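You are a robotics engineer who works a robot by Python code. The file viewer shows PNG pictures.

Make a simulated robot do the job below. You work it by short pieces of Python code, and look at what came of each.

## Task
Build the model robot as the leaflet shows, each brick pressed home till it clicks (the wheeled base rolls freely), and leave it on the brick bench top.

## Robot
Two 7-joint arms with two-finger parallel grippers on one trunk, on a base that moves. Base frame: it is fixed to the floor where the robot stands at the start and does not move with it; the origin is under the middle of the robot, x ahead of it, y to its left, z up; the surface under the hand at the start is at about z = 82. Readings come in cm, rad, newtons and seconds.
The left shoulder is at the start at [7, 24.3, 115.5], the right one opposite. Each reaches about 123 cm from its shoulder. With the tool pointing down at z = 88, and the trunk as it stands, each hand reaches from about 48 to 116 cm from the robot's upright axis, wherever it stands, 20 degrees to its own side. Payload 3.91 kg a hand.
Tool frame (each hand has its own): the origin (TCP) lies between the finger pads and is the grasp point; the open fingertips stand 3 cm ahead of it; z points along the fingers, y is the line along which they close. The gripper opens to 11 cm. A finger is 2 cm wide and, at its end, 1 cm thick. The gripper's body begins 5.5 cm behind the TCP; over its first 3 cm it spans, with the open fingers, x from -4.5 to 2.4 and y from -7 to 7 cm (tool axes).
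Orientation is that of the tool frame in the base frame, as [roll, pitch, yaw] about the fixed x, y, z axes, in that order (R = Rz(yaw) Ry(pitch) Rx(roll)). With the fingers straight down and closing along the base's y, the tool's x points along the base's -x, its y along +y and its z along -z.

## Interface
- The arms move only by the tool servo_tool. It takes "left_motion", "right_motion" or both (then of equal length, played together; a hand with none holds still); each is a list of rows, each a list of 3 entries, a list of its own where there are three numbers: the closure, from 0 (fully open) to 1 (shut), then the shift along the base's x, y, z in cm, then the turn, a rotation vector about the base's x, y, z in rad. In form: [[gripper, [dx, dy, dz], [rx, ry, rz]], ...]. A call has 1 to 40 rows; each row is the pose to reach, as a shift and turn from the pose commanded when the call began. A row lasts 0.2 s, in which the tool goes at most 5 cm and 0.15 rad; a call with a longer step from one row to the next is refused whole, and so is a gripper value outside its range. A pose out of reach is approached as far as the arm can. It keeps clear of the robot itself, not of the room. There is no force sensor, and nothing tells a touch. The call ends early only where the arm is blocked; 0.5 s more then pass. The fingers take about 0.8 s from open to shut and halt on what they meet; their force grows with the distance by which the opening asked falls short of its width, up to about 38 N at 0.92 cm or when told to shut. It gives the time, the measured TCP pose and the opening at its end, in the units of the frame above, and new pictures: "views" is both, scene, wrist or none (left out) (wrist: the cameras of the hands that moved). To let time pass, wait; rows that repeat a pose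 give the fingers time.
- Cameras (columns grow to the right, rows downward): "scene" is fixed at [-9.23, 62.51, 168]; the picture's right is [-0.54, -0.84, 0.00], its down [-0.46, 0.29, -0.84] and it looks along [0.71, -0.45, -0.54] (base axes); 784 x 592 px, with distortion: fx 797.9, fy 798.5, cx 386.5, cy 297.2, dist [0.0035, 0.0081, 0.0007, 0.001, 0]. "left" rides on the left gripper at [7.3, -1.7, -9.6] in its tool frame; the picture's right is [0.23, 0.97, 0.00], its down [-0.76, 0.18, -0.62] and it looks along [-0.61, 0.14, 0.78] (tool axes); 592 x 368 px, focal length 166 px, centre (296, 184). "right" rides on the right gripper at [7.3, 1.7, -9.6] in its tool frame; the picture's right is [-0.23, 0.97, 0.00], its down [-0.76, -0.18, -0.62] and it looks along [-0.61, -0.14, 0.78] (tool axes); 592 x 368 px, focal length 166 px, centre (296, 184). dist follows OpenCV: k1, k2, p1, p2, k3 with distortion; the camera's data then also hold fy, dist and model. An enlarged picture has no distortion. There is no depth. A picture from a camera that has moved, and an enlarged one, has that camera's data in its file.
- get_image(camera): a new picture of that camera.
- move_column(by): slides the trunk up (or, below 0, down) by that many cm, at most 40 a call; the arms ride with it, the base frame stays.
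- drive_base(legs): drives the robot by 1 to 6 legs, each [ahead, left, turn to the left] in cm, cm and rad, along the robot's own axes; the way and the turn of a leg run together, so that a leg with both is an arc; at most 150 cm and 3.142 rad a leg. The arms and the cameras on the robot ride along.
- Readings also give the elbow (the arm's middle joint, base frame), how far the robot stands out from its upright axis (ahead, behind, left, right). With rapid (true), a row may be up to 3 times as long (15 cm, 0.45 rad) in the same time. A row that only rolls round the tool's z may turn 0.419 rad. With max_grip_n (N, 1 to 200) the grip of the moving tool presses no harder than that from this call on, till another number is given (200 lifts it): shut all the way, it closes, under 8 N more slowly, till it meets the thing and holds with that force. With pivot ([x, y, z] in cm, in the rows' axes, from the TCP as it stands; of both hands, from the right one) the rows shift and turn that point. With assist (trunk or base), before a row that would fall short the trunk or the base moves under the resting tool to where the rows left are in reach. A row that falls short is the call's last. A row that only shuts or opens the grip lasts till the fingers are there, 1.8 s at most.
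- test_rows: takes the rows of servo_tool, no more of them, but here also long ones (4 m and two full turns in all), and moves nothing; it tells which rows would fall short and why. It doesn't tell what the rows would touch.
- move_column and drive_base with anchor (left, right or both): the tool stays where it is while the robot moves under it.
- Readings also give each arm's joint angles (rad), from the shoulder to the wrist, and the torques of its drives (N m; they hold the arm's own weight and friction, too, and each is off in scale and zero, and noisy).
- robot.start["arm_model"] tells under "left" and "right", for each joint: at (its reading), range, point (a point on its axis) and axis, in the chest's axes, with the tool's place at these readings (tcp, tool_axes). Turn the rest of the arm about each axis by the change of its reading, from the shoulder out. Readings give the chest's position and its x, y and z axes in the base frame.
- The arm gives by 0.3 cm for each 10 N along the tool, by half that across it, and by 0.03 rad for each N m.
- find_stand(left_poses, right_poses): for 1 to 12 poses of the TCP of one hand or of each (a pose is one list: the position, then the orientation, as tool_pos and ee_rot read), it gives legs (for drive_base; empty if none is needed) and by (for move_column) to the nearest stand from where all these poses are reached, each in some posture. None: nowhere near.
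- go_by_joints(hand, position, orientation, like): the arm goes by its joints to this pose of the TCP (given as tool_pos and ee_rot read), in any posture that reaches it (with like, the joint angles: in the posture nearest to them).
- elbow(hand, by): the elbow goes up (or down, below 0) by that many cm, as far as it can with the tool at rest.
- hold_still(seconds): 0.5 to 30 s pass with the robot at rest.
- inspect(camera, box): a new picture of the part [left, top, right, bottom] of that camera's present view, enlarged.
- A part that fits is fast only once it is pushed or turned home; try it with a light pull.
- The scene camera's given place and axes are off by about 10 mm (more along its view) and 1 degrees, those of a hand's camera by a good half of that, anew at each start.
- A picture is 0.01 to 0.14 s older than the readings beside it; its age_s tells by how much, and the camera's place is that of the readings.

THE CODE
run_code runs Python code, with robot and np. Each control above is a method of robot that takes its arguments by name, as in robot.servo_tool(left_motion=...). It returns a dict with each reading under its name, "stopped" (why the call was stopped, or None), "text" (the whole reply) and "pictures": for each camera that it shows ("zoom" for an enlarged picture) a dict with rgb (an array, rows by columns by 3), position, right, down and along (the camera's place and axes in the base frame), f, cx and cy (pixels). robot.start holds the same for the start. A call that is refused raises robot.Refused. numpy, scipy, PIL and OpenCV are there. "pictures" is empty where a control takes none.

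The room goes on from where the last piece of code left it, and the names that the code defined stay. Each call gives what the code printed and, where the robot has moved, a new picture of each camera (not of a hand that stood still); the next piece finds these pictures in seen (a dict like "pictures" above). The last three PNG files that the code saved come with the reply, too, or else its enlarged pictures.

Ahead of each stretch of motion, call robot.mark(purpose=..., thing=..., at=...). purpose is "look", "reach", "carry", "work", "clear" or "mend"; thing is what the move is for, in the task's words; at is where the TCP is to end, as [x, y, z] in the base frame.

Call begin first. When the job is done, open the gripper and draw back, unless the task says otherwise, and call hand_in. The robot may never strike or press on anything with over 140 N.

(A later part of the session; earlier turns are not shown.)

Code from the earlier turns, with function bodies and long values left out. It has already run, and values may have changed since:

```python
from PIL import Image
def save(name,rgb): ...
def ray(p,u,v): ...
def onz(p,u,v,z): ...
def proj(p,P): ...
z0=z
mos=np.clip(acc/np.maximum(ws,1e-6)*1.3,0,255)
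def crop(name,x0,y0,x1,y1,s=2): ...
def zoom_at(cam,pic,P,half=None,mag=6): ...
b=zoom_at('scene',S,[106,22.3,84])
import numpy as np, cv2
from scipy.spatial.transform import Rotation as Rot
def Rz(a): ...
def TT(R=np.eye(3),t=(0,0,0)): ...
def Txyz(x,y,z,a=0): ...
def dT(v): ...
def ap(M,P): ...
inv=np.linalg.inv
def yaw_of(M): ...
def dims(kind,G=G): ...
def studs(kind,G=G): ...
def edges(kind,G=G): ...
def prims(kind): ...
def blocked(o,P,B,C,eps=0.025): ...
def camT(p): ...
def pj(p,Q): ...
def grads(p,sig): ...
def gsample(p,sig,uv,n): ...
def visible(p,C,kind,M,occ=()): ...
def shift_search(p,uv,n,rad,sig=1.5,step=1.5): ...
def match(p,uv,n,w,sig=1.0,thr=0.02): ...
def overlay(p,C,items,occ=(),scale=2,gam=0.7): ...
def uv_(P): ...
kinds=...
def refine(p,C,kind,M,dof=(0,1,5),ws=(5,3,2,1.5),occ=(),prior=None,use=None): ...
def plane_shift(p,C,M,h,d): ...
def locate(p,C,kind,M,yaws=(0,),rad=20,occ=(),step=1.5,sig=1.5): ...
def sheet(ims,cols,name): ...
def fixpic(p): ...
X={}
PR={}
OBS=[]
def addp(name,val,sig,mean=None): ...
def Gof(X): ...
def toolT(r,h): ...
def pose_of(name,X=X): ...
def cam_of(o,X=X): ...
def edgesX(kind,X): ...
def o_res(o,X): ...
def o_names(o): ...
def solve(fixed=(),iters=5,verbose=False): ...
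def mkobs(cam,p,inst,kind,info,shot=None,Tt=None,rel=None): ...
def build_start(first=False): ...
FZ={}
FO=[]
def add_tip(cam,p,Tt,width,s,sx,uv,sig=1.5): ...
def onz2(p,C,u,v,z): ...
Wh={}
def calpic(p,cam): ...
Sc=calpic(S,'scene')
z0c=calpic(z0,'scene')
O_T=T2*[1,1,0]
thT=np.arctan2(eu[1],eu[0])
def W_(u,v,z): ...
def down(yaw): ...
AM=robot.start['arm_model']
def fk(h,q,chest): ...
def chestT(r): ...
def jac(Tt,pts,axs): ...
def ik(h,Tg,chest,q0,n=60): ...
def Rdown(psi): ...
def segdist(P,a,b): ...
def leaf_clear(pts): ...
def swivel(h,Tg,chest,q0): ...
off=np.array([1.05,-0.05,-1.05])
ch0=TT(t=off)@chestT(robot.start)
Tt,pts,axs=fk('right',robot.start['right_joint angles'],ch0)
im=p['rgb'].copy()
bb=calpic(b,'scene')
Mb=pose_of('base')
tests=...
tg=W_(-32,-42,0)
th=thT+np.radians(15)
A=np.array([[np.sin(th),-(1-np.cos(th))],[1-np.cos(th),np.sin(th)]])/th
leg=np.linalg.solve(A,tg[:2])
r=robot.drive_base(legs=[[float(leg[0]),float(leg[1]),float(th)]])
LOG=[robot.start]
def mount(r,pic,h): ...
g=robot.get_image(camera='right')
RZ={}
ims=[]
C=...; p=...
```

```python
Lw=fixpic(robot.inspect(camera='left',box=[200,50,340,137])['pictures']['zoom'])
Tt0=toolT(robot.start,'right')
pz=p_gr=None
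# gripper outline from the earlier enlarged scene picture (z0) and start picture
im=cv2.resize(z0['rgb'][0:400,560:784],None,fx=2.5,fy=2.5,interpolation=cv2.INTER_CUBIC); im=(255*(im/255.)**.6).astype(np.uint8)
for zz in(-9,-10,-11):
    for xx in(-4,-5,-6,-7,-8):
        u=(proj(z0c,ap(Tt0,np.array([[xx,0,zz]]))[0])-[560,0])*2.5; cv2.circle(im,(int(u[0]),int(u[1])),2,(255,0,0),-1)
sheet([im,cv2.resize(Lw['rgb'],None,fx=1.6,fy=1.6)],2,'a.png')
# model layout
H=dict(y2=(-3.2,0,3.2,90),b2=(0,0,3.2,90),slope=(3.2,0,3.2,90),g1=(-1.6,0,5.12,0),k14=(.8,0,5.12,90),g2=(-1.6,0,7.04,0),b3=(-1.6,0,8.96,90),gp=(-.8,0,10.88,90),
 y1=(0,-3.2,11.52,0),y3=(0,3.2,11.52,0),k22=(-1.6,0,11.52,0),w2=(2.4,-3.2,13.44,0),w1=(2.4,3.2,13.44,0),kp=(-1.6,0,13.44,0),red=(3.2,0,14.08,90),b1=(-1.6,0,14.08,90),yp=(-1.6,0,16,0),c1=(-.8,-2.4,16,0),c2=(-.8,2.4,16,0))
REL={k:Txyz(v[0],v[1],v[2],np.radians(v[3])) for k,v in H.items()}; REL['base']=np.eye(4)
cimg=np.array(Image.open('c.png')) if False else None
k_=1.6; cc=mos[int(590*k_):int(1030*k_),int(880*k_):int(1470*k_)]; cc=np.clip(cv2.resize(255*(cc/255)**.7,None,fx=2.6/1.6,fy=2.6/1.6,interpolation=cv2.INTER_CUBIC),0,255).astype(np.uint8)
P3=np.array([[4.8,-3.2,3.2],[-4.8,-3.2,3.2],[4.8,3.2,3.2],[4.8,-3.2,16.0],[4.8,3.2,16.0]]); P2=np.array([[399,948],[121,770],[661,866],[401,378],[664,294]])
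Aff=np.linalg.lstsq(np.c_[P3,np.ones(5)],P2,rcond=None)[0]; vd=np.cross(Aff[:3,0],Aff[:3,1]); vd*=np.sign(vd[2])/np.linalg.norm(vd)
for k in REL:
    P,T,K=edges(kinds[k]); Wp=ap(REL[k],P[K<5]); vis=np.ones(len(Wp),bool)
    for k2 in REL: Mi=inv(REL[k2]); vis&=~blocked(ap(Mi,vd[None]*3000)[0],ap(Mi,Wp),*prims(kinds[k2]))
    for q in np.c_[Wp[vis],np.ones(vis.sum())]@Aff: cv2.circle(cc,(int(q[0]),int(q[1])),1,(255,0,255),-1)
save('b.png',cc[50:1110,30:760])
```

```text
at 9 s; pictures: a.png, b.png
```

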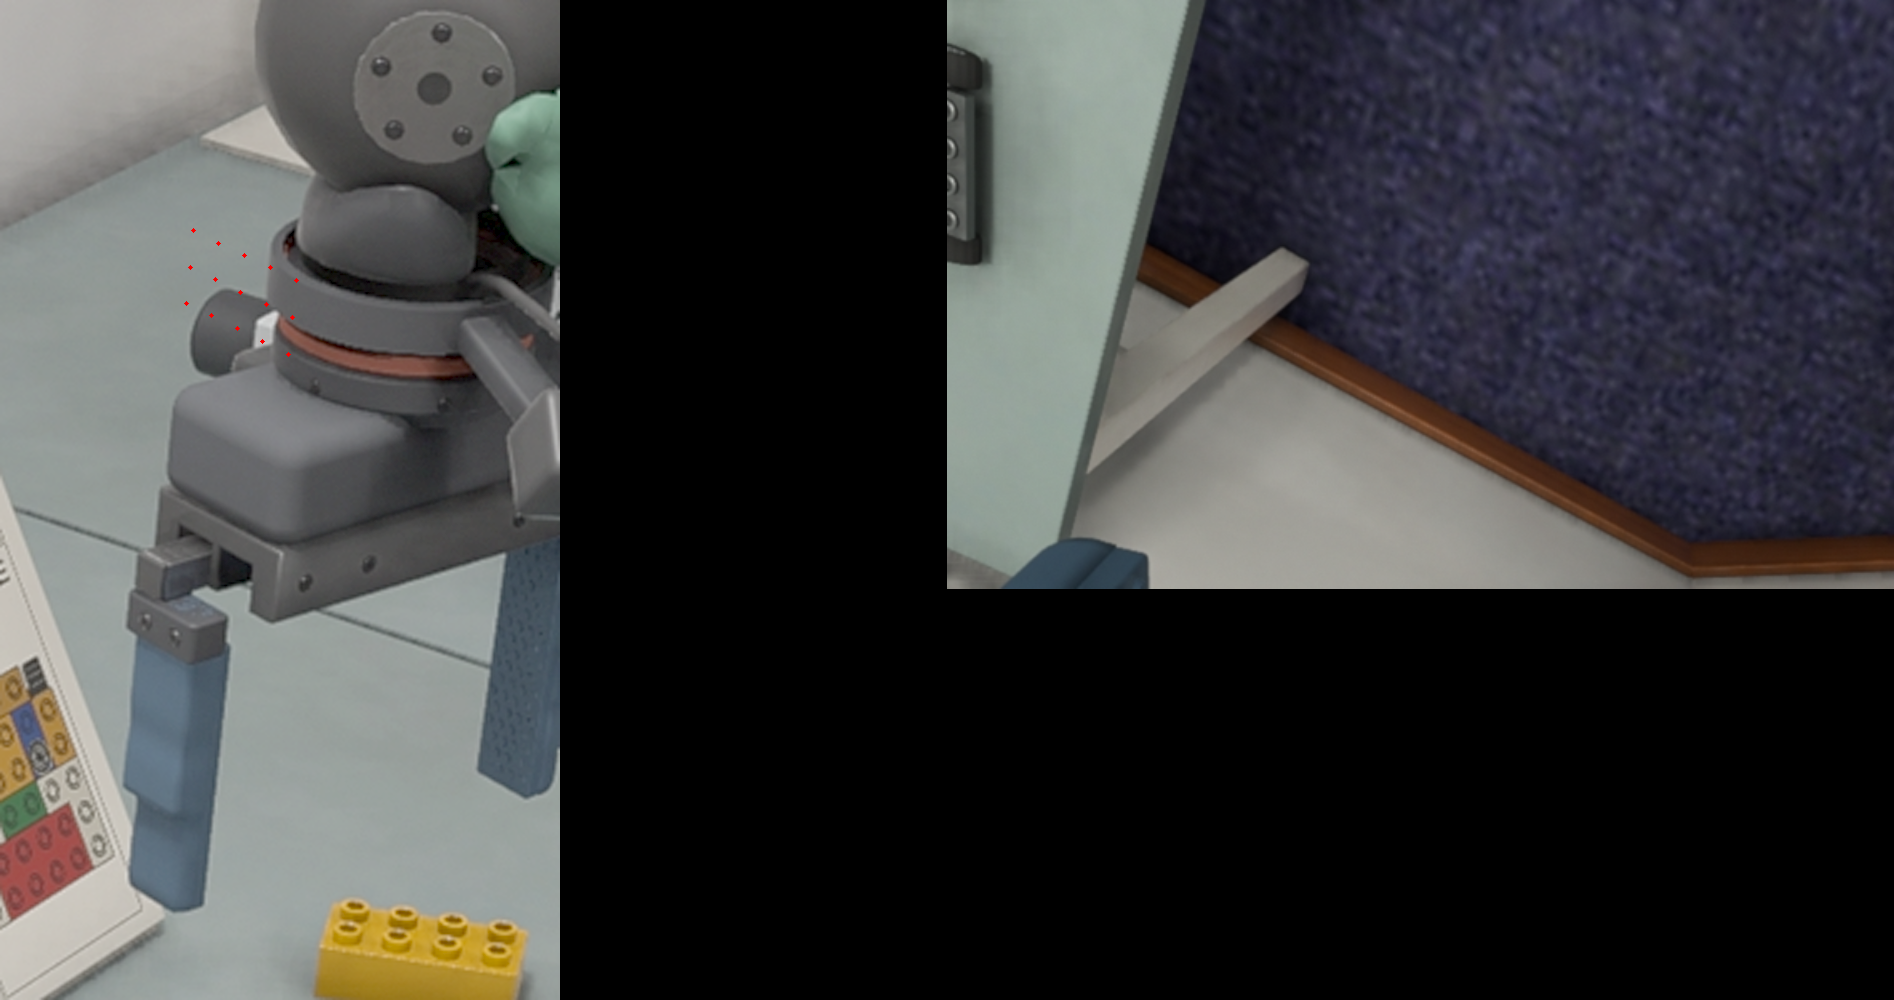

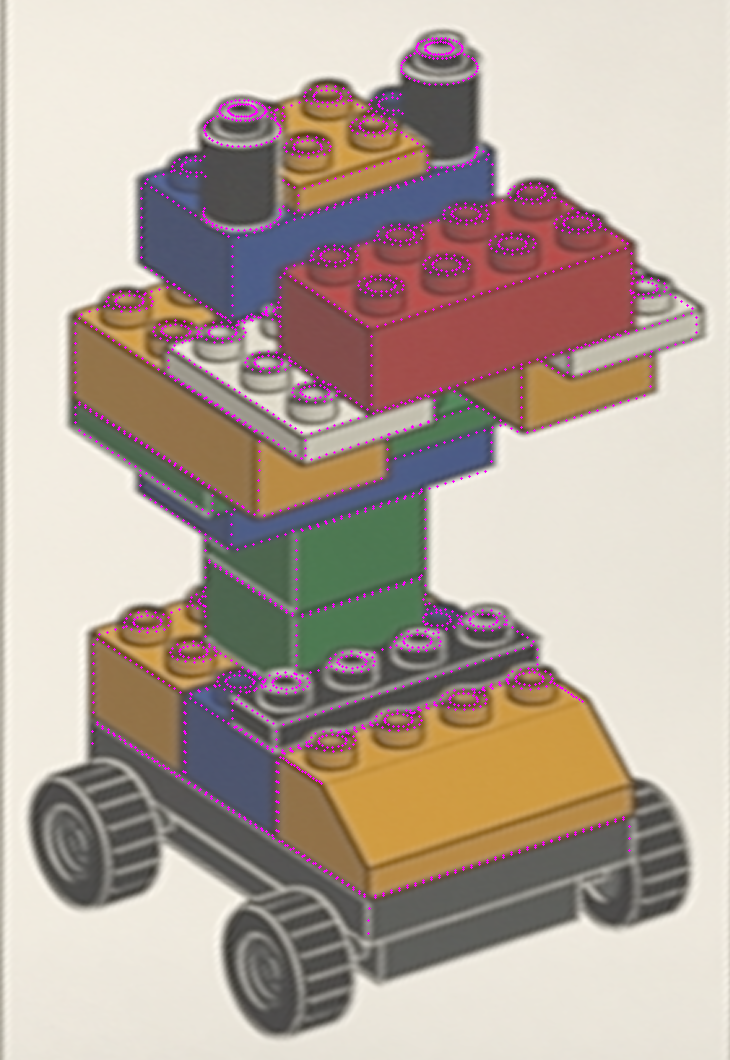

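```python
Lwc=calpic(Lw,'left'); print('skirting',[uv_(onz(Lwc,(u-947)/1.6,v/1.6,0)) for u,v in((1160,247),(1687,541))])
lib5=r'''
SPEC={'left':([7.3,-1.7,-9.6],[[.23,.97,0],[-.76,.18,-.62],[-.61,.14,.78]]),'right':([7.3,1.7,-9.6],[[-.23,.97,0],[-.76,-.18,-.62],[-.61,-.14,.78]])}
def Mnt(h,X=X): v=X['m_'+h]; return TT(Rot.from_rotvec(v[3:]).as_matrix(),v[:3])
def add_reading(r,pic,h):
    m=mount(r,pic,h)
    OBS.append(dict(fun=lambda X:(X['m_'+h]-m)/np.array([.07,.07,.07,.0022,.0022,.0022]),names=['m_'+h],m=m,h=h))
def add_tip2(cam,p,width,s,sx,uv,sig=1.5):
    K={a:p[a] for a in('f','cx','cy')}
    def fun(X):
        P=np.array([[sx*X['tip'][0],s*(width/2+X['tip'][1]),X['tip'][2]]])
        return (pj(K,ap(inv(Mnt(cam,X)@dT(X[cam])),P))[0]-uv)/sig
    o=dict(fun=fun,names=[cam,'tip','m_'+cam]); FO.append(o); OBS.append(o)
ST={}
def state(h,r=None):
    pic=(r or {}).get('pictures',{}).get(h) or robot.get_image(camera=h)['pictures'][h]
    s=ST.setdefault(h,{}); s['pic']=pic; s['Cn']=camT(pic)
    if r is not None:
        s['r']=r; s['w']=r[h+'_grip_width']; s['q']=np.array(r[h+'_joint angles']); s['shot']=None; add_reading(r,pic,h); LOG.append(r)
    return s
def tool(h): return ST[h]['Cn']@inv(Mnt(h))
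def camW(h): return ST[h]['Cn']@dT(X[h])
def psi_of(T): return np.arctan2(-T[1,0],-T[0,0])
def hand_occ(h):
    w=ST[h]['w']/2; B=[((-1.15,w+.02,-5.5),(1.15,w+1.2,3.05)),((-1.15,-w-1.2,-5.5),(1.15,-w-.02,3.05)),((-1.15,w+.02,-5.5),(1.15,w+1.7,.8)),((-1.15,-w-1.7,-5.5),(1.15,-w-.02,.8)),((-4.5,-7,-8.5),(2.4,7,-5.4))]
    return ((B,[]),tool(h))
def make_path(T0,c0,wps,v=4.2,wv=0.135,acc=1.5,blend=5.0):
    # wps: list of (4x4 pose, closure[, blend]); corners are rounded, speed eased in and out
    K=[np.r_[T0[:3,3],0,0,0,c0]]; Rp=T0[:3,:3]; yaw=0; bl=[0]
    for wp in wps:
        T=wp[0]; yaw+=(psi_of(T)-psi_of(TT(Rp))+np.pi)%(2*np.pi)-np.pi+(wp[3] if len(wp)>3 else 0); Rp=T[:3,:3]
        tilt=Rot.from_matrix(Rz(-yaw)@T[:3,:3]@T0[:3,:3].T).as_rotvec()
        K.append(np.r_[T[:3,3],tilt[0],tilt[1],yaw+tilt[2],wp[1]]); bl.append(wp[2] if len(wp)>2 and wp[2] is not None else blend)
    K=np.array(K); D=[K[0]]
    for i in range(1,len(K)-1):
        a,b,c=K[i-1],K[i],K[i+1]; la=np.linalg.norm((b-a)[:3])+1e-6; lc=np.linalg.norm((c-b)[:3])+1e-6
        p=b+(a-b)*min(.5 if i>1 else .9,bl[i]/la); q=b+(c-b)*min(.5 if i<len(K)-2 else .9,bl[i]/lc)
        for t in np.linspace(0,1,15): D.append((1-t)**2*p+2*t*(1-t)*b+t*t*q)
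    D.append(K[-1]); D=np.array(D); d=np.diff(D,axis=0)
    L=np.maximum.reduce([np.linalg.norm(d[:,:3],axis=1)/v,np.linalg.norm(d[:,3:6],axis=1)/wv,np.abs(d[:,6])/.25])+1e-9
    s=np.r_[0,np.cumsum(L)]; S=s[-1]; ta=v/acc
    if S>=ta: Tt=S+ta; vm=1
    else: Tt=2*np.sqrt(S*ta); vm=np.sqrt(S/ta); ta=Tt/2
    N=max(1,int(np.ceil(Tt))); t=np.arange(1,N+1)*Tt/N
    ss=np.where(t<ta,.5*vm*t*t/ta,np.where(t>Tt-ta,S-.5*vm*(Tt-t)**2/ta,vm*(t-ta/2)))
    Q=np.c_[[np.interp(ss,s,D[:,j]) for j in range(7)]].T
    return [(TT(Rz(q[5])@Rot.from_rotvec([q[3],q[4],0]).as_matrix()@T0[:3,:3],q[:3]),float(np.clip(q[6],0,1))) for q in Q]
def to_rows(T0,path): return [[c,[float(x) for x in T[:3,3]-T0[:3,3]],[float(x) for x in Rot.from_matrix(T[:3,:3]@T0[:3,:3].T).as_rotvec()]] for T,c in path]
CL={'left':0.0,'right':0.0}
def run(paths,T0s=None,test=False,quiet=False,**kw):
    n=max(len(p) for p in paths.values()); a={}
    for h,p in paths.items():
        T0=tool(h) if not T0s or h not in T0s else T0s[h]
        a[h+'_motion']=to_rows(T0,p+[p[-1]]*(n-len(p)))
    if test:
        t=robot.test_rows(**a); print(n,'rows:',t['text']); return t
    r=robot.servo_tool(views='wrist',**a,**kw)
    for h,p in paths.items():
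        CL[h]=p[-1][1]; state(h,r); T=tool(h); G_=p[-1][0]; ST[h]['goal']=G_
        if not quiet: print(h,n,'rows t',r['clock'],'stop',r['stopped'],'at',uv_(T[:3,3]),T[2,3].round(3),'err',(T[:3,3]-G_[:3,3]).round(3),Rot.from_matrix(T[:3,:3]@G_[:3,:3].T).as_rotvec().round(4),'w',ST[h]['w'],'elbow',uv_(r[h+'_elbow']),r[h+'_elbow'][2],'q',ST[h]['q'].round(2))
    return r
def P_(u,v,z,ps): return TT(Rdown(thT+np.radians(ps)),W_(u,v,z))
def up(T,dz): return TT(t=(0,0,dz))@T
def clo(w): return float(np.clip(1-w/11,0,1))
def mark(purpose,thing,T): robot.mark(purpose=purpose,thing=thing,at=[round(float(x),1) for x in T[:3,3]])
def grasp_pose(k,axis,ps_near,tip,dx=0.0):
    # axis: piece axis (0 long, 1 short) along which the fingers close; tip: fingertip height over the table
    M=pose_of(k); a=yaw_of(M)+(np.pi/2 if axis==0 else 0); t=thT+np.radians(ps_near)
    a=t+((a-t+np.pi/2)%np.pi-np.pi/2) if kinds[k]!='rnd' else t
    T=TT(Rdown(a),M[:3,3]+[0,0,tip+3.0]); return T@TT(t=(dx,0,0))
def zoom_piece(h,kind,M,margin=1.25,mag=6):
    pic=ST[h]['pic']; P=edges(kind)[0]; Q=ap(inv(camW(h))@M,P)
    if Q[:,2].min()<2: return None
    u=pj(pic,Q); lo=np.maximum(u.min(0),0); hi=np.minimum(u.max(0),[592,368]); c=(lo+hi)/2
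    if (hi-lo).min()<3: return None
    w=min(592,max(592/mag,(hi-lo)[0]*margin+6,((hi-lo)[1]*margin+6)*592/368)); hh=w*368/592
    l=np.clip(c[0]-w/2,0,592-w); t=np.clip(c[1]-hh/2,0,368-hh)
    return fixpic(robot.inspect(camera=h,box=[float(l),float(t),float(l+w),float(t+hh)])['pictures']['zoom'])
def newshot(h):
    if not ST[h].get('shot'):
        n='shot%d'%len(X); addp(n,np.zeros(6),SHOT_SIG); ST[h]['shot']=n
    return ST[h]['shot']
SHOT_SIG=[.02,.02,.02,.0006,.0006,.0006]
LEAF=(([((28,-81,81),(47,-38,82.2))]+[((28+i*1.5,-81,82+i*2.6),(30+i*1.5,-38,84.6+i*2.6)) for i in range(10)],[]),Txyz(O_T[0],O_T[1],0,thT))
def observe(h,names,rad=14,show=None,extra=(),add=True):
    ims=[]
    for k in names:
        kd=kinds[k]; M0=pose_of(k); p=zoom_piece(h,kd,M0)
        if p is None: continue
        C=camW(h); occ=[hand_occ(h),LEAF]+list(extra)
        idx=visible(p,C,kd,M0,occ)[0]
        if len(idx)<0.35*len(visible(p,C,kd,M0)[0]) or len(idx)<60: continue
        M=locate(p,C,kd,M0,rad=rad,step=1.5,occ=occ)
        M,info=refine(p,C,kd,M,dof=(0,1,2,5) if kd!='rnd' else (0,1,2),ws=(4,3,2,1.5),occ=occ)
        if info is None: continue
        good=info['inl']>0.6
        print('  ',k,'d',(M[:3,3]-M0[:3,3]).round(3),np.degrees(yaw_of(inv(M0)@M)).round(2),'inl',round(info['inl'],2),'' if good else 'REJECTED')
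        if good and add: OBS.append(mkobs(h,p,k,kd,info,newshot(h),tool(h)))
        ims.append(overlay(p,C,[(kd,M)],occ=occ,scale=1))
    if show and ims: sheet(ims,3,show)
'''
open('mot.py','w').write(lib5); exec(lib5)
for h in SPEC:
    U,_,V=np.linalg.svd(np.array(SPEC[h][1]).T); addp('m_'+h,np.r_[SPEC[h][0],Rot.from_matrix(U@V).as_rotvec()],[.03,.03,.03,.003,.003,.003])
for o in FO: OBS[:]=[x for x in OBS if x is not o]
FO.clear()
for cam,s,sx,uv in [('left',-1,1,(323,61)),('left',-1,-1,(324,188)),('left',1,1,(341,86)),('left',1,-1,(283,185)),('right',-1,1,(299,99)),('right',-1,-1,(348,191)),('right',1,1,(254,101)),('right',1,-1,(253,217))]:
    add_tip2(cam,FZ[cam,s],11.0,s,sx,np.array(uv,float))
for h in SPEC: add_reading(robot.start,robot.start['pictures'][h],h); state(h,r)
observe('right',['k22','w2','y3','red22','y2','kp','base']); observe('left',['y3','red22','y2','kp','base','g1'])
sd=solve(iters=15)
for n in X:
    if n in('zt','scene','left','right','tip','m_left','m_right','base') or n.startswith('shot'): print(n,X[n].round(4),sd[n].round(4))
Tg=grasp_pose('y2',0,0,0.55); print(uv_(Tg[:3,3]),np.degrees(psi_of(Tg)-thT))
pl=make_path(tool('left'),0,[(up(Tg,13)@TT(t=(1,3,0)),0.1,10),(up(Tg,4),clo(8.6))])
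run({'left':pl},test=True)
```

```text
skirting [array([ 68.2, -17.9]), array([68.7, 54.8])]
   k22 d [-0.001 -0.001  0.003] -0.01 inl 0.96 
   w2 d [-0.113  0.048  0.264] 0.48 inl 0.86 
   y3 d [-0.062 -0.047  0.001] 0.08 inl 0.91 
   red22 d [-0.083 -0.166  0.396] -0.12 inl 0.87 
   y2 d [-0.022 -0.371  0.155] 0.16 inl 0.7 
   kp d [ 0.067 -0.786  1.059] -0.24 inl 0.68 
   base d [-0.038 -0.222 -0.076] 0.12 inl 0.95 
   y3 d [-0.037  0.178  0.055] 0.02 inl 0.93 
   red22 d [ 0.35  -0.254 -0.388] 0.04 inl 0.9 
   y2 d [ 0.2   -0.023 -0.168] -0.08 inl 0.85 
   kp d [ 0.31  -0.117 -0.424] 0.01 inl 0.88 
   base d [-0.019  0.16   0.179] 0.01 inl 0.95 
   g1 d [0.038 0.102 0.009] -0.05 inl 0.96 
zt [81.9464] [0.0921]
scene [-0.0331 -1.8305  1.0442 -0.0052 -0.0142 -0.0054] [0.0713 0.0633 0.0772 0.0002 0.0006 0.0004]
left [-0.2707  0.2093  0.6675  0.0054 -0.0011 -0.0089] [0.028  0.0408 0.0889 0.0005 0.0006 0.0005]
right [ 0.0051  0.0032 -0.3927  0.0044  0.0097 -0.0031] [0.0279 0.0353 0.1009 0.0003 0.0004 0.0005]
base [108.3166  23.5505   2.0325] [0.0407 0.0296 0.001 ]
tip [0.9923 0.1176 3.001 ] [0.0111 0.0369 0.02  ]
m_left [ 7.2944 -1.6719 -9.5736 -0.5667 -0.4501  1.2863] [0.0238 0.0225 0.0236 0.0013 0.0013 0.0012]
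m_right [ 7.2738  1.666  -9.6306 -0.4796 -0.6051  1.7249] [0.0251 0.0233 0.0236 0.0013 0.0013 0.0012]
shot29 [-0.019   0.0736 -0.0568 -0.0021 -0.0018  0.0008] [0.0174 0.0178 0.0164 0.0003 0.0004 0.0003]
shot30 [ 0.0243 -0.0786  0.013   0.0004  0.0006  0.0003] [0.0176 0.0174 0.0184 0.0003 0.0004 0.0003]
[ 59.4 -33.7] -6.27502468222362
23 rows: every row is in reach
at 9 s; pictures: scene, 094_zoom.png, 095_zoom.png, 096_zoom.png
```

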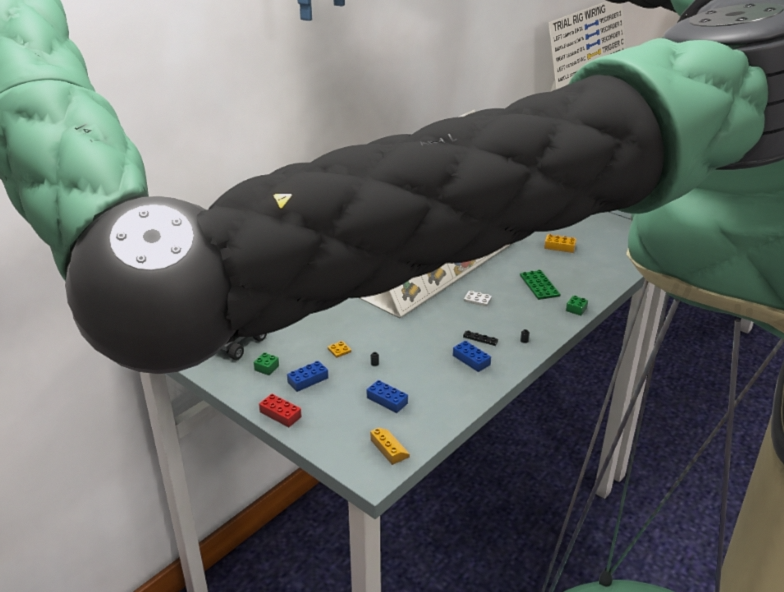

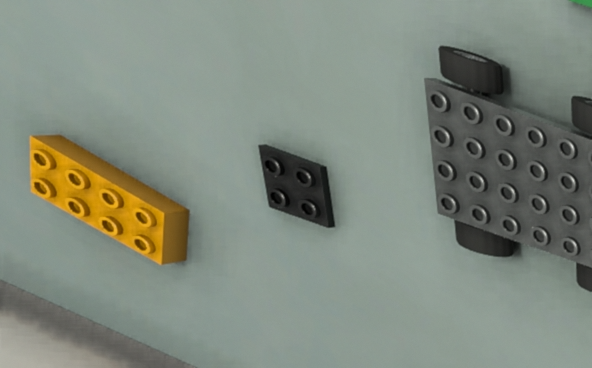

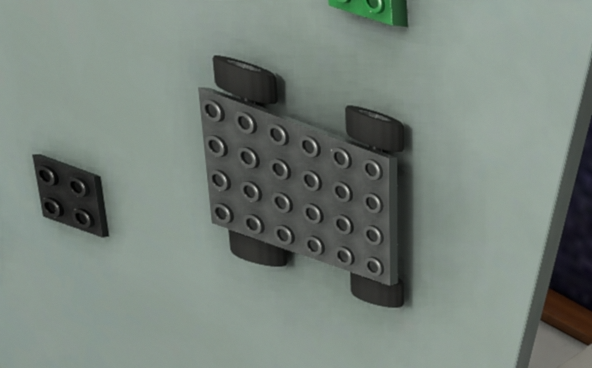

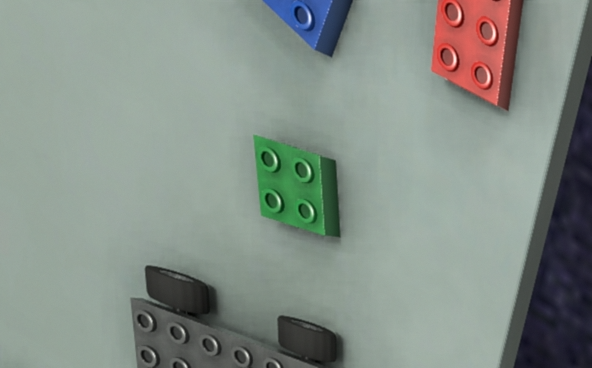

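```python
SHOT_SIG=[.06,.06,.06,.0018,.0018,.0018]
for n in X:
    if n.startswith('shot'): PR[n]=(np.zeros(6),np.array(SHOT_SIG))
for h in SPEC:
    addp('shot0'+h,np.zeros(6),SHOT_SIG)
    for o in OBS:
        if o.get('cam')==h and not o.get('shot'): o['shot']='shot0'+h; o['Tt']=toolT(robot.start,h)
sd=solve(iters=15); print(X['zt'],sd['zt'])
Tg=grasp_pose('y2',0,0,0.55)
pl=make_path(tool('left'),0,[(up(Tg,13)@TT(t=(1,3,0)),0.1,10),(up(Tg,4),clo(8.6))])
mark('reach','yellow 2x4 brick (step 2)',Tg)
r=run({'left':pl})
observe('left',['y2','kp','red22','y3','base'],rad=24,show='a.png')
sd=solve(iters=15)
def rep(*ns):
    for n in ns: print(n,X[n].round(4),sd[n].round(4))
rep('zt','left','tip','m_left',ST['left']['shot'])
```

```text
[81.79797334] [0.13262331]
left 23 rows t 14.7 stop None at [ 59.2 -33.8] 89.421 err [-0.282 -0.102  0.073] [-0.0011  0.0042  0.0042] w 8.65 elbow [16.6 -8.4] 122.02 q [ 1.12 -0.01 -1.48  0.84  1.16 -1.34  0.51]
   y2 d [-0.2    0.037  0.243] 0.03 inl 0.84 
   kp d [-0.2    0.065  0.21 ] 0.09 inl 0.79 
   red22 d [-0.129  0.004  0.145] 0.07 inl 0.88 
zt [81.9244] [0.1277]
left [-0.2572  0.1962  0.774   0.0053 -0.0027 -0.0081] [0.0337 0.0424 0.1334 0.0012 0.0012 0.0011]
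tip [0.9911 0.1111 3.0008] [0.013 0.053 0.02 ]
m_left [ 7.3211 -1.6778 -9.6131 -0.5668 -0.4496  1.2861] [0.0231 0.023  0.023  0.0011 0.0011 0.0011]
shot33 [-0.0924 -0.0604  0.1245  0.0008 -0.0004  0.0007] [0.0389 0.0386 0.036  0.0011 0.0013 0.001 ]
at 15 s; pictures: scene, left, a.png
```

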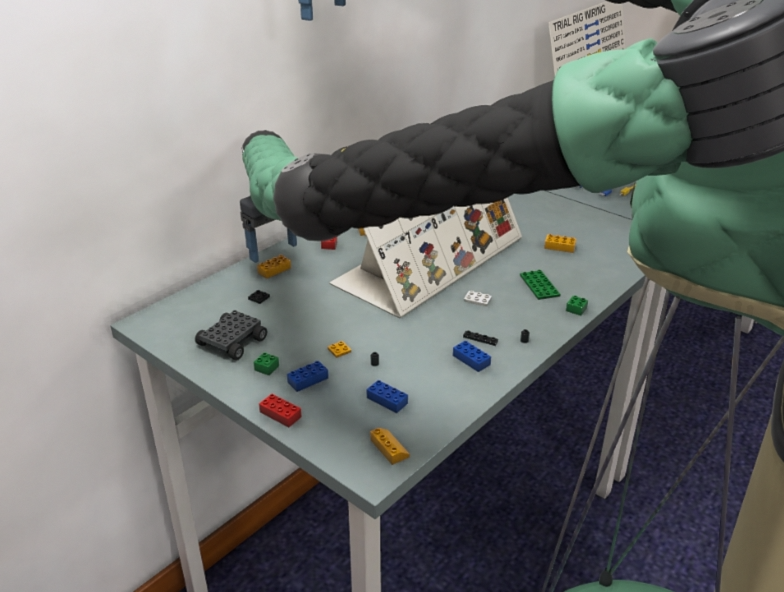

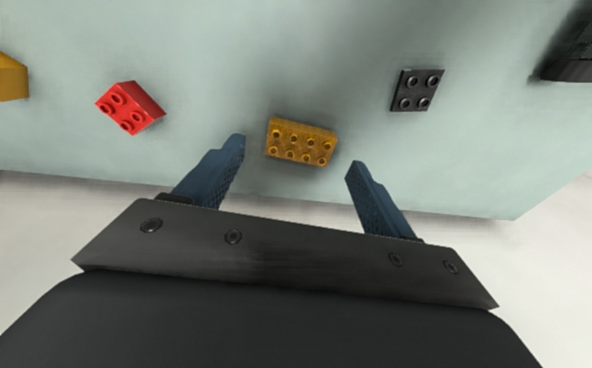

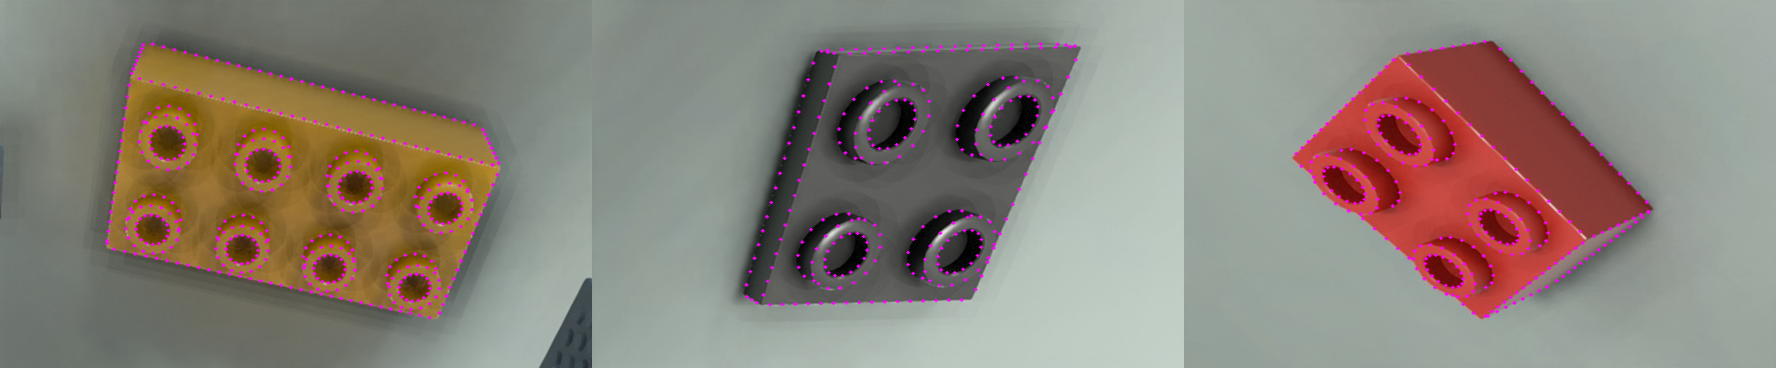

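```python
def Cfix(h):
    s=ST[h]; C=s['Cn']
    if s.get('shot'):
        Tt=s['Tt0']; C=Tt@dT(X[s['shot']])@inv(Tt)@C
    return C
def tool(h): return Cfix(h)@inv(Mnt(h))
def camW(h): return Cfix(h)@dT(X[h])
def newshot(h):
    if not ST[h].get('shot'):
        ST[h]['Tt0']=tool(h); n='shot%d'%len(X); addp(n,np.zeros(6),SHOT_SIG); ST[h]['shot']=n
    return ST[h]['shot']
for h in SPEC: ST[h]['Tt0']=[o for o in OBS if o.get('shot')==ST[h]['shot']][0]['Tt']
Tg=grasp_pose('y2',0,0,0.55); print((inv(tool('left'))@Tg).round(3))
pl=make_path(tool('left'),CL['left'],[(Tg,CL['left'])],v=2.5,acc=1.0); pl+=[(Tg,1.0)]
r=run({'left':pl})
def held(h,k,M0=None,show=None,rad=30,extra=()):
    kd=kinds[k]; C=camW(h); T=tool(h)
    M0=T@HELD[h] if M0 is None else M0
    p=zoom_piece(h,kd,M0,margin=1.3); occ=[hand_occ(h)]+list(extra)
    M=locate(p,C,kd,M0,rad=rad,step=1.5,occ=occ)
    M,info=refine(p,C,kd,M,dof=(0,1,2,5) if kd!='rnd' else (0,1,2),ws=(5,4,3),occ=occ)
    M,info=refine(p,C,kd,M,dof=range(6) if kd!='rnd' else range(5),ws=(3,2,2,1.5),occ=occ)
    Hh=inv(T)@M; HELD[h]=Hh
    print('  held',k,'in tool',Hh[:3,3].round(3),'z axis',Hh[:2,2].round(4),'yaw',np.degrees(yaw_of(Hh)).round(2),'inl',round(info['inl'],2),'med',round(info['med'],2),'| world z',(M[2,3]-X['zt'][0]).round(3),'tilt',M[:2,2].round(4))
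    if show: save(show,overlay(p,C,[(kd,M)],occ=occ))
    return M
HELD={}
observe('left',['kp','red22'],rad=20); sd=solve(iters=8)
M=held('left','y2',pose_of('y2'),show='a.png')
print(r['left_joint torques'])
```

```text
[[ 1.    -0.004 -0.004 -0.111]
 [ 0.004  1.     0.001  0.117]
 [ 0.004 -0.001  1.     3.808]
 [ 0.     0.     0.     1.   ]]
left 5 rows t 16.8 stop None at [ 59.4 -33.6] 85.594 err [-0.09   0.099  0.12 ] [ 0.0007 -0.0051 -0.0064] w 6.26 elbow [ 16.2 -10.3] 120.66 q [ 1.1  -0.04 -1.5   0.76  1.17 -1.28  0.46]
   kp d [-0.146  0.024  0.079] 0.14 inl 0.84 
   red22 d [-0.102  0.003  0.007] -0.01 inl 0.91 
  held y2 in tool [-0.007 -0.048  3.569] z axis [0.0051 0.0102] yaw 89.9 inl 0.85 med 0.37 | world z 0.04 tilt [-0.0117  0.0105]
[42.79, -10.1, 10.6, 5.11, -0.02, -0.16, -0.11]
at 17 s; pictures: scene, left, a.png
```

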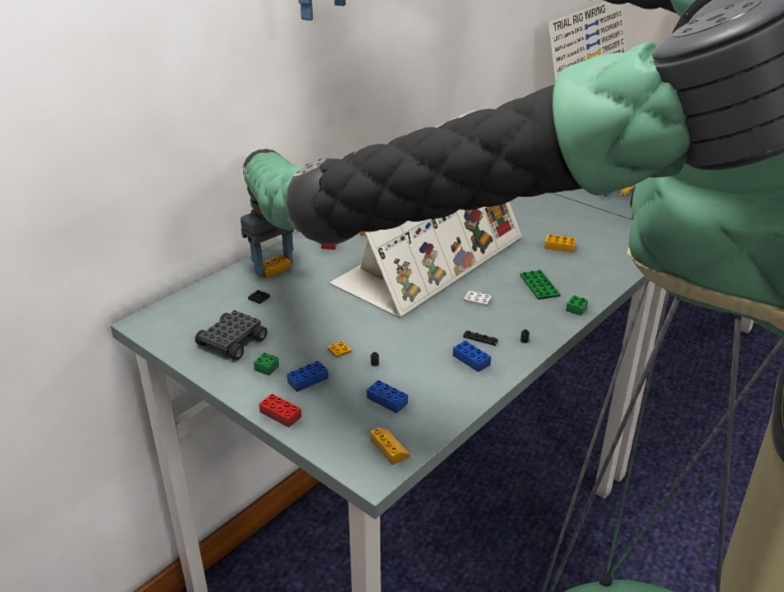

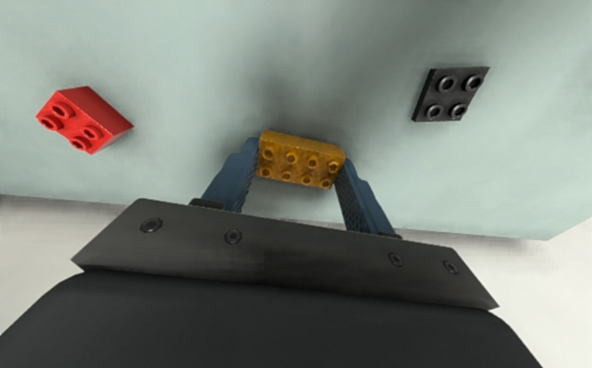

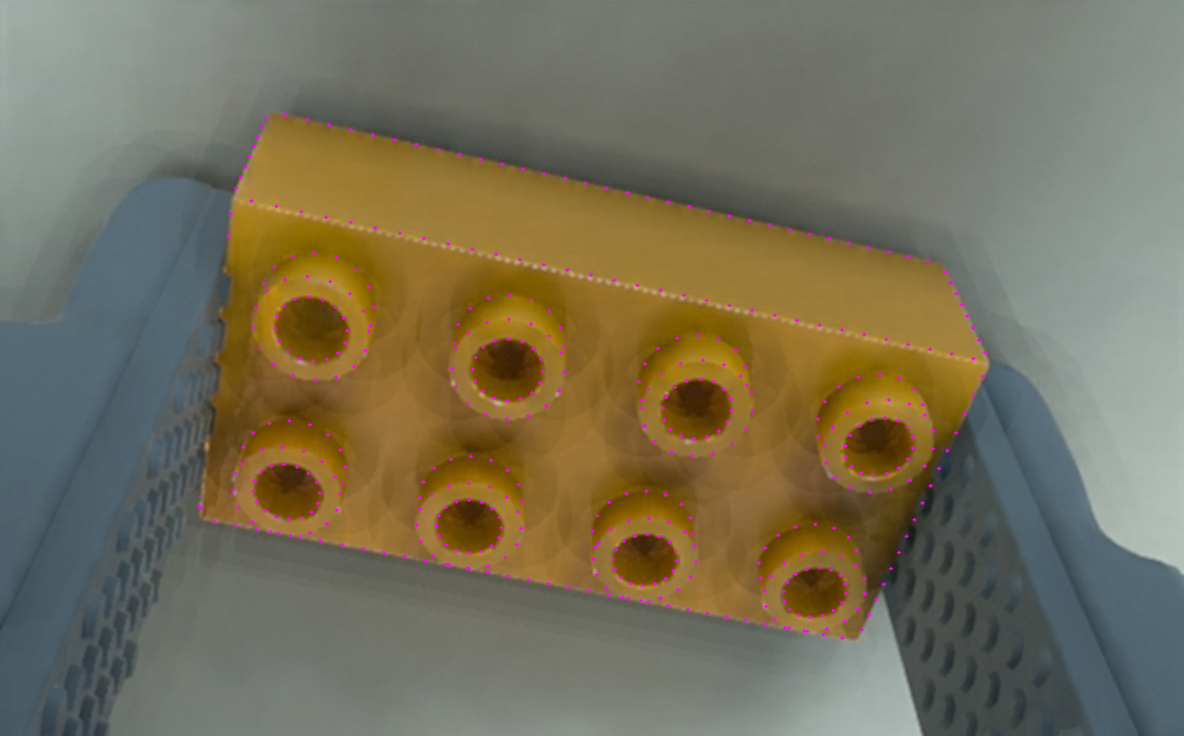

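```python
MODEL='base'; BUILT=['base']
def flat_held(h):
    # the piece lay flat on the table when gripped: keep its top centre, take out the fitted tilt
    T=tool(h); M=T@HELD[h]; hh=np.array([0,0,1.6]); c=ap(M,hh[None])[0]; M2=Txyz(*(c-hh),yaw_of(M)); HELD[h]=inv(T)@M2
def place_pose(h,k,ps,Mm=None):
    Mm=pose_of(MODEL) if Mm is None else Mm
    n={'slope':1,'b22':4,'p22':4}.get(kinds[k],2); best=None
    angs=np.arange(n)*2*np.pi/n
    if kinds[k]=='rnd':
        T=Mm@REL[k]@inv(HELD[h]); angs=[yaw_of(Mm)+np.radians(90*round((ps-np.degrees(yaw_of(Mm)-thT))/90))-psi_of(T)]
    for a in angs:
        T=Mm@REL[k]@Txyz(0,0,0,a)@inv(HELD[h]); e=abs((psi_of(T)-thT-np.radians(ps)+np.pi)%(2*np.pi)-np.pi)
        if best is None or e<best[0]: best=(e,T)
    return best[1]
flat_held('left'); print(HELD['left'].round(4))
Tp=place_pose('left','y2',-80); print(uv_(Tp[:3,3]),Tp[2,3],np.degrees(psi_of(Tp)-thT))
T0=tool('left'); hz=Tp[2,3]+5
pl=make_path(T0,1,[(up(T0,hz-T0[2,3]),1,5),(up(Tp,5),1,3),(up(Tp,1.5),1)],v=3.5,acc=1.2)
mark('carry','yellow 2x4 brick onto the wheeled base',Tp)
r=run({'left':pl})
M=held('left','y2',show='a.png')
hocc=[(kinds['y2'],M)]
observe('left',['base','g1','b1','red','kp','yp'],rad=24,extra=hocc,show='b.png')
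sd=solve(iters=8); rep('zt','left','m_left','base',ST['left']['shot'])
print(r['left_joint torques'])
```

```text
[[ 0.0017  1.     -0.0046  0.0086]
 [ 1.     -0.0017 -0.0022 -0.0286]
 [-0.0022 -0.0046 -1.      3.569 ]
 [ 0.      0.      0.      1.    ]]
[ 46.9 -14.8] 88.7119894286299 -80.44871690820585
left 15 rows t 20.3 stop None at [ 46.7 -14.8] 90.295 err [-0.168 -0.144  0.083] [ 0.0012 -0.0048  0.0017] w 6.26 elbow [ 7.6 14.4] 124.89 q [ 1.15  0.45 -1.6   1.39  1.22 -1.28 -0.67]
  held y2 in tool [ 0.013 -0.038  3.573] z axis [-0.0044  0.0044] yaw 89.76 inl 0.83 med 0.26 | world z 4.779 tilt [0.001  0.0019]
   base d [-0.122 -0.051  0.017] -0.04 inl 0.85 
   g1 d [-0.134 -0.049  0.028] -0.12 inl 0.75 
   b1 d [-0.128 -0.034  0.041] -0.1 inl 0.97 
   kp d [-0.122 -0.077  0.038] -0.04 inl 0.96 
   yp d [-0.128 -0.036  0.062] -0.07 inl 0.92 
zt [82.0061] [0.0919]
left [-0.239   0.2182  0.7151  0.0063 -0.0033 -0.0084] [0.0271 0.0371 0.0922 0.0009 0.0009 0.0009]
m_left [ 7.3233 -1.6826 -9.609  -0.5671 -0.45    1.2863] [0.0205 0.0198 0.0207 0.0009 0.0009 0.0009]
base [108.2989  23.5425   2.0312] [0.0447 0.0312 0.0011]
shot35 [-0.0274  0.0751  0.033  -0.0003  0.001  -0.0006] [0.0425 0.0408 0.0271 0.0009 0.001  0.0008]
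[40.74, 2.88, 16.11, 3.34, -0.18, 0.25, 0.06]
at 20 s; pictures: scene, left, a.png, b.png
```

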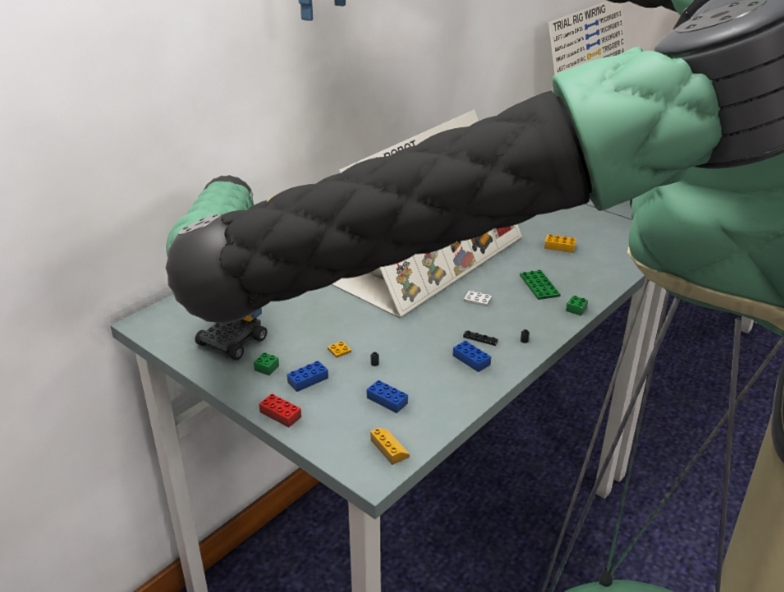

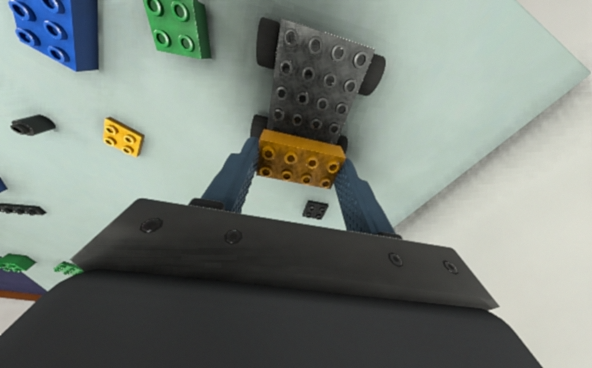

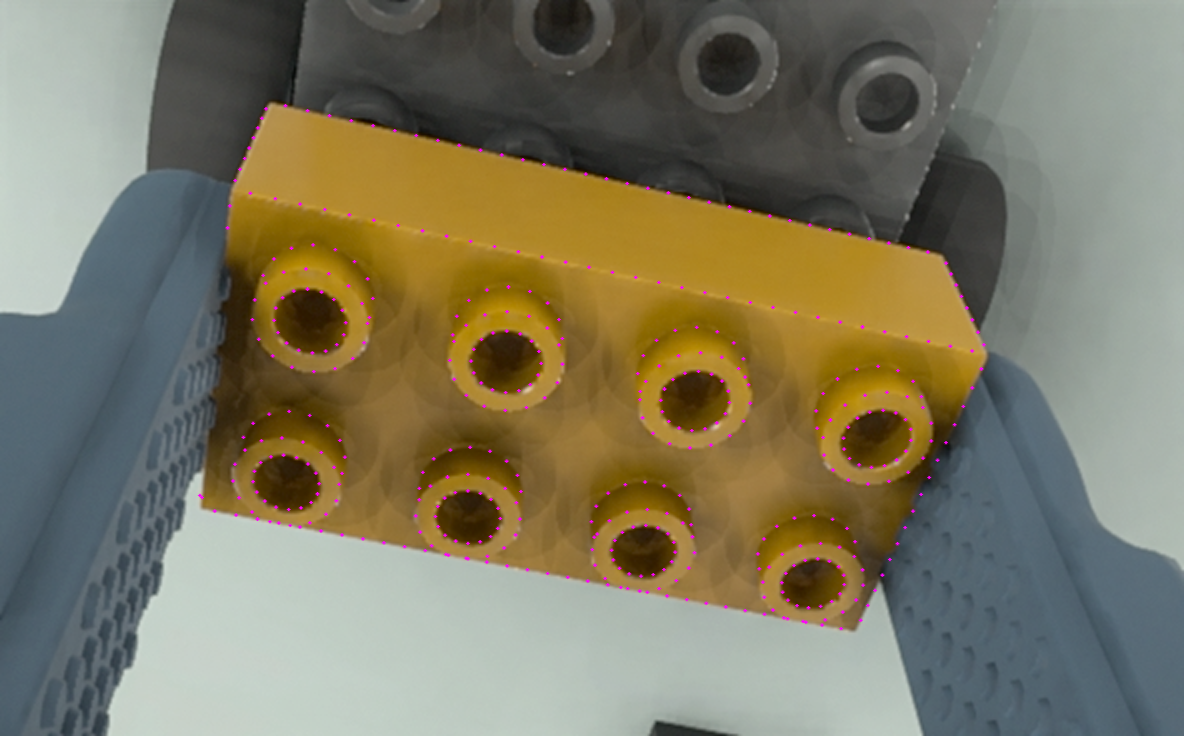

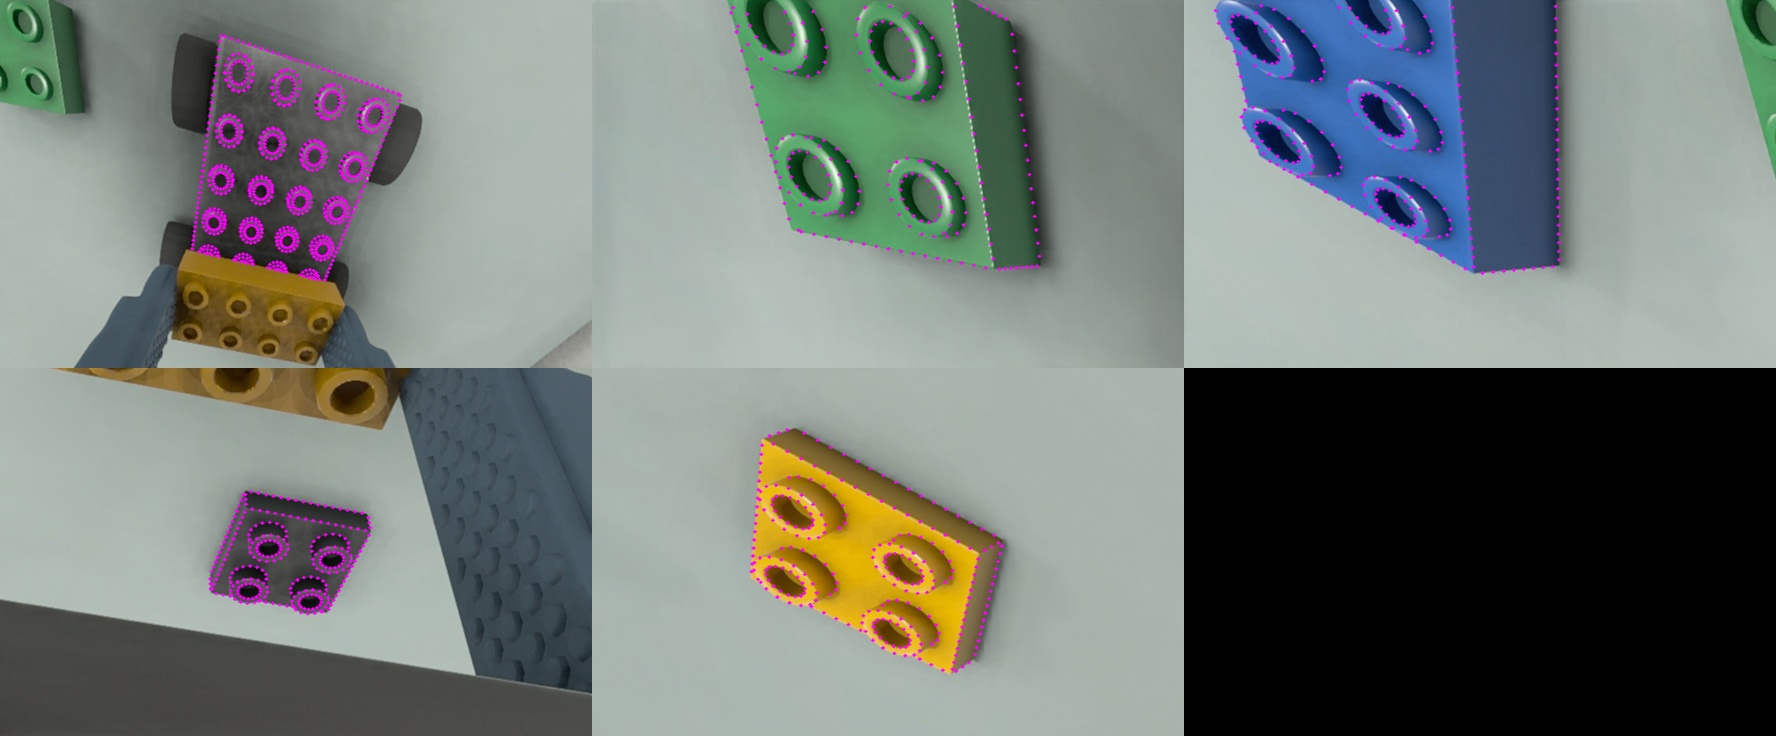

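```python
def rel_err(h,k,ps,say=True):
    T=tool(h); Tp=place_pose(h,k,ps); Mm=pose_of(MODEL); Mh=T@HELD[h]; Mt=Tp@HELD[h]
    d=Mm[:3,:3].T@(Mh[:3,3]-Mt[:3,3]); w=Mm[:3,:3].T@Rot.from_matrix(Mh[:3,:3]@Mt[:3,:3].T).as_rotvec()
    if say: print('  >> off target (model frame) xyz',d.round(3),'rot',w.round(4))
    return Tp,d,w
Tp,d,w=rel_err('left','y2',-80)
pl=make_path(tool('left'),1,[(up(Tp,0.65),1)],v=1,acc=0.4)
r=run({'left':pl})
M=held('left','y2')
observe('left',['base','g1','b1','kp','yp'],rad=12,extra=[(kinds['y2'],M)])
sd=solve(iters=6); rep('zt',ST['left']['shot'])
Tp,d,w=rel_err('left','y2',-80); print(r['left_joint torques'],r['left_tool_pos'],tool('left')[:3,3].round(2))
save('a.png',zoom_at('scene',Sc,(pose_of('base')@REL['y2'])[:3,3])['rgb'])
```

```text
>> off target (model frame) xyz [-0.1    0.063  1.484] rot [0.0013 0.0001 0.0053]
left 3 rows t 21.4 stop None at [ 46.7 -14.7] 89.324 err [-0.133  0.033 -0.105] [-0.0008  0.0002  0.0043] w 6.26 elbow [ 7.5 14.2] 125.16 q [ 1.16  0.45 -1.62  1.38  1.23 -1.27 -0.67]
  held y2 in tool [ 0.045 -0.044  3.515] z axis [-0.0035  0.0052] yaw 89.77 inl 0.85 med 0.26 | world z 3.803 tilt [0.0005 0.002 ]
   base d [-0.138  0.055 -0.083] -0.08 inl 0.88 
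   g1 d [-0.142  0.069 -0.085] -0.1 inl 0.79 
   b1 d [-0.145  0.081 -0.086] -0.1 inl 0.96 
   kp d [-0.153  0.036 -0.06 ] -0.14 inl 0.96 
   yp d [-0.145  0.093 -0.062] -0.11 inl 0.93 
zt [81.9926] [0.0821]
shot36 [-0.0784  0.0764 -0.0577  0.0006  0.0005 -0.0012] [0.0342 0.0331 0.0247 0.0008 0.0009 0.0007]
  >> off target (model frame) xyz [0.009 0.01  0.681] rot [0.002  0.001  0.0055]
[40.88, 1.62, 15.83, 3.95, -0.08, 0.0, -0.13] [109.81, 20.81, 89.39] [109.73  20.7   89.39]
at 21 s; pictures: scene, left, a.png
```

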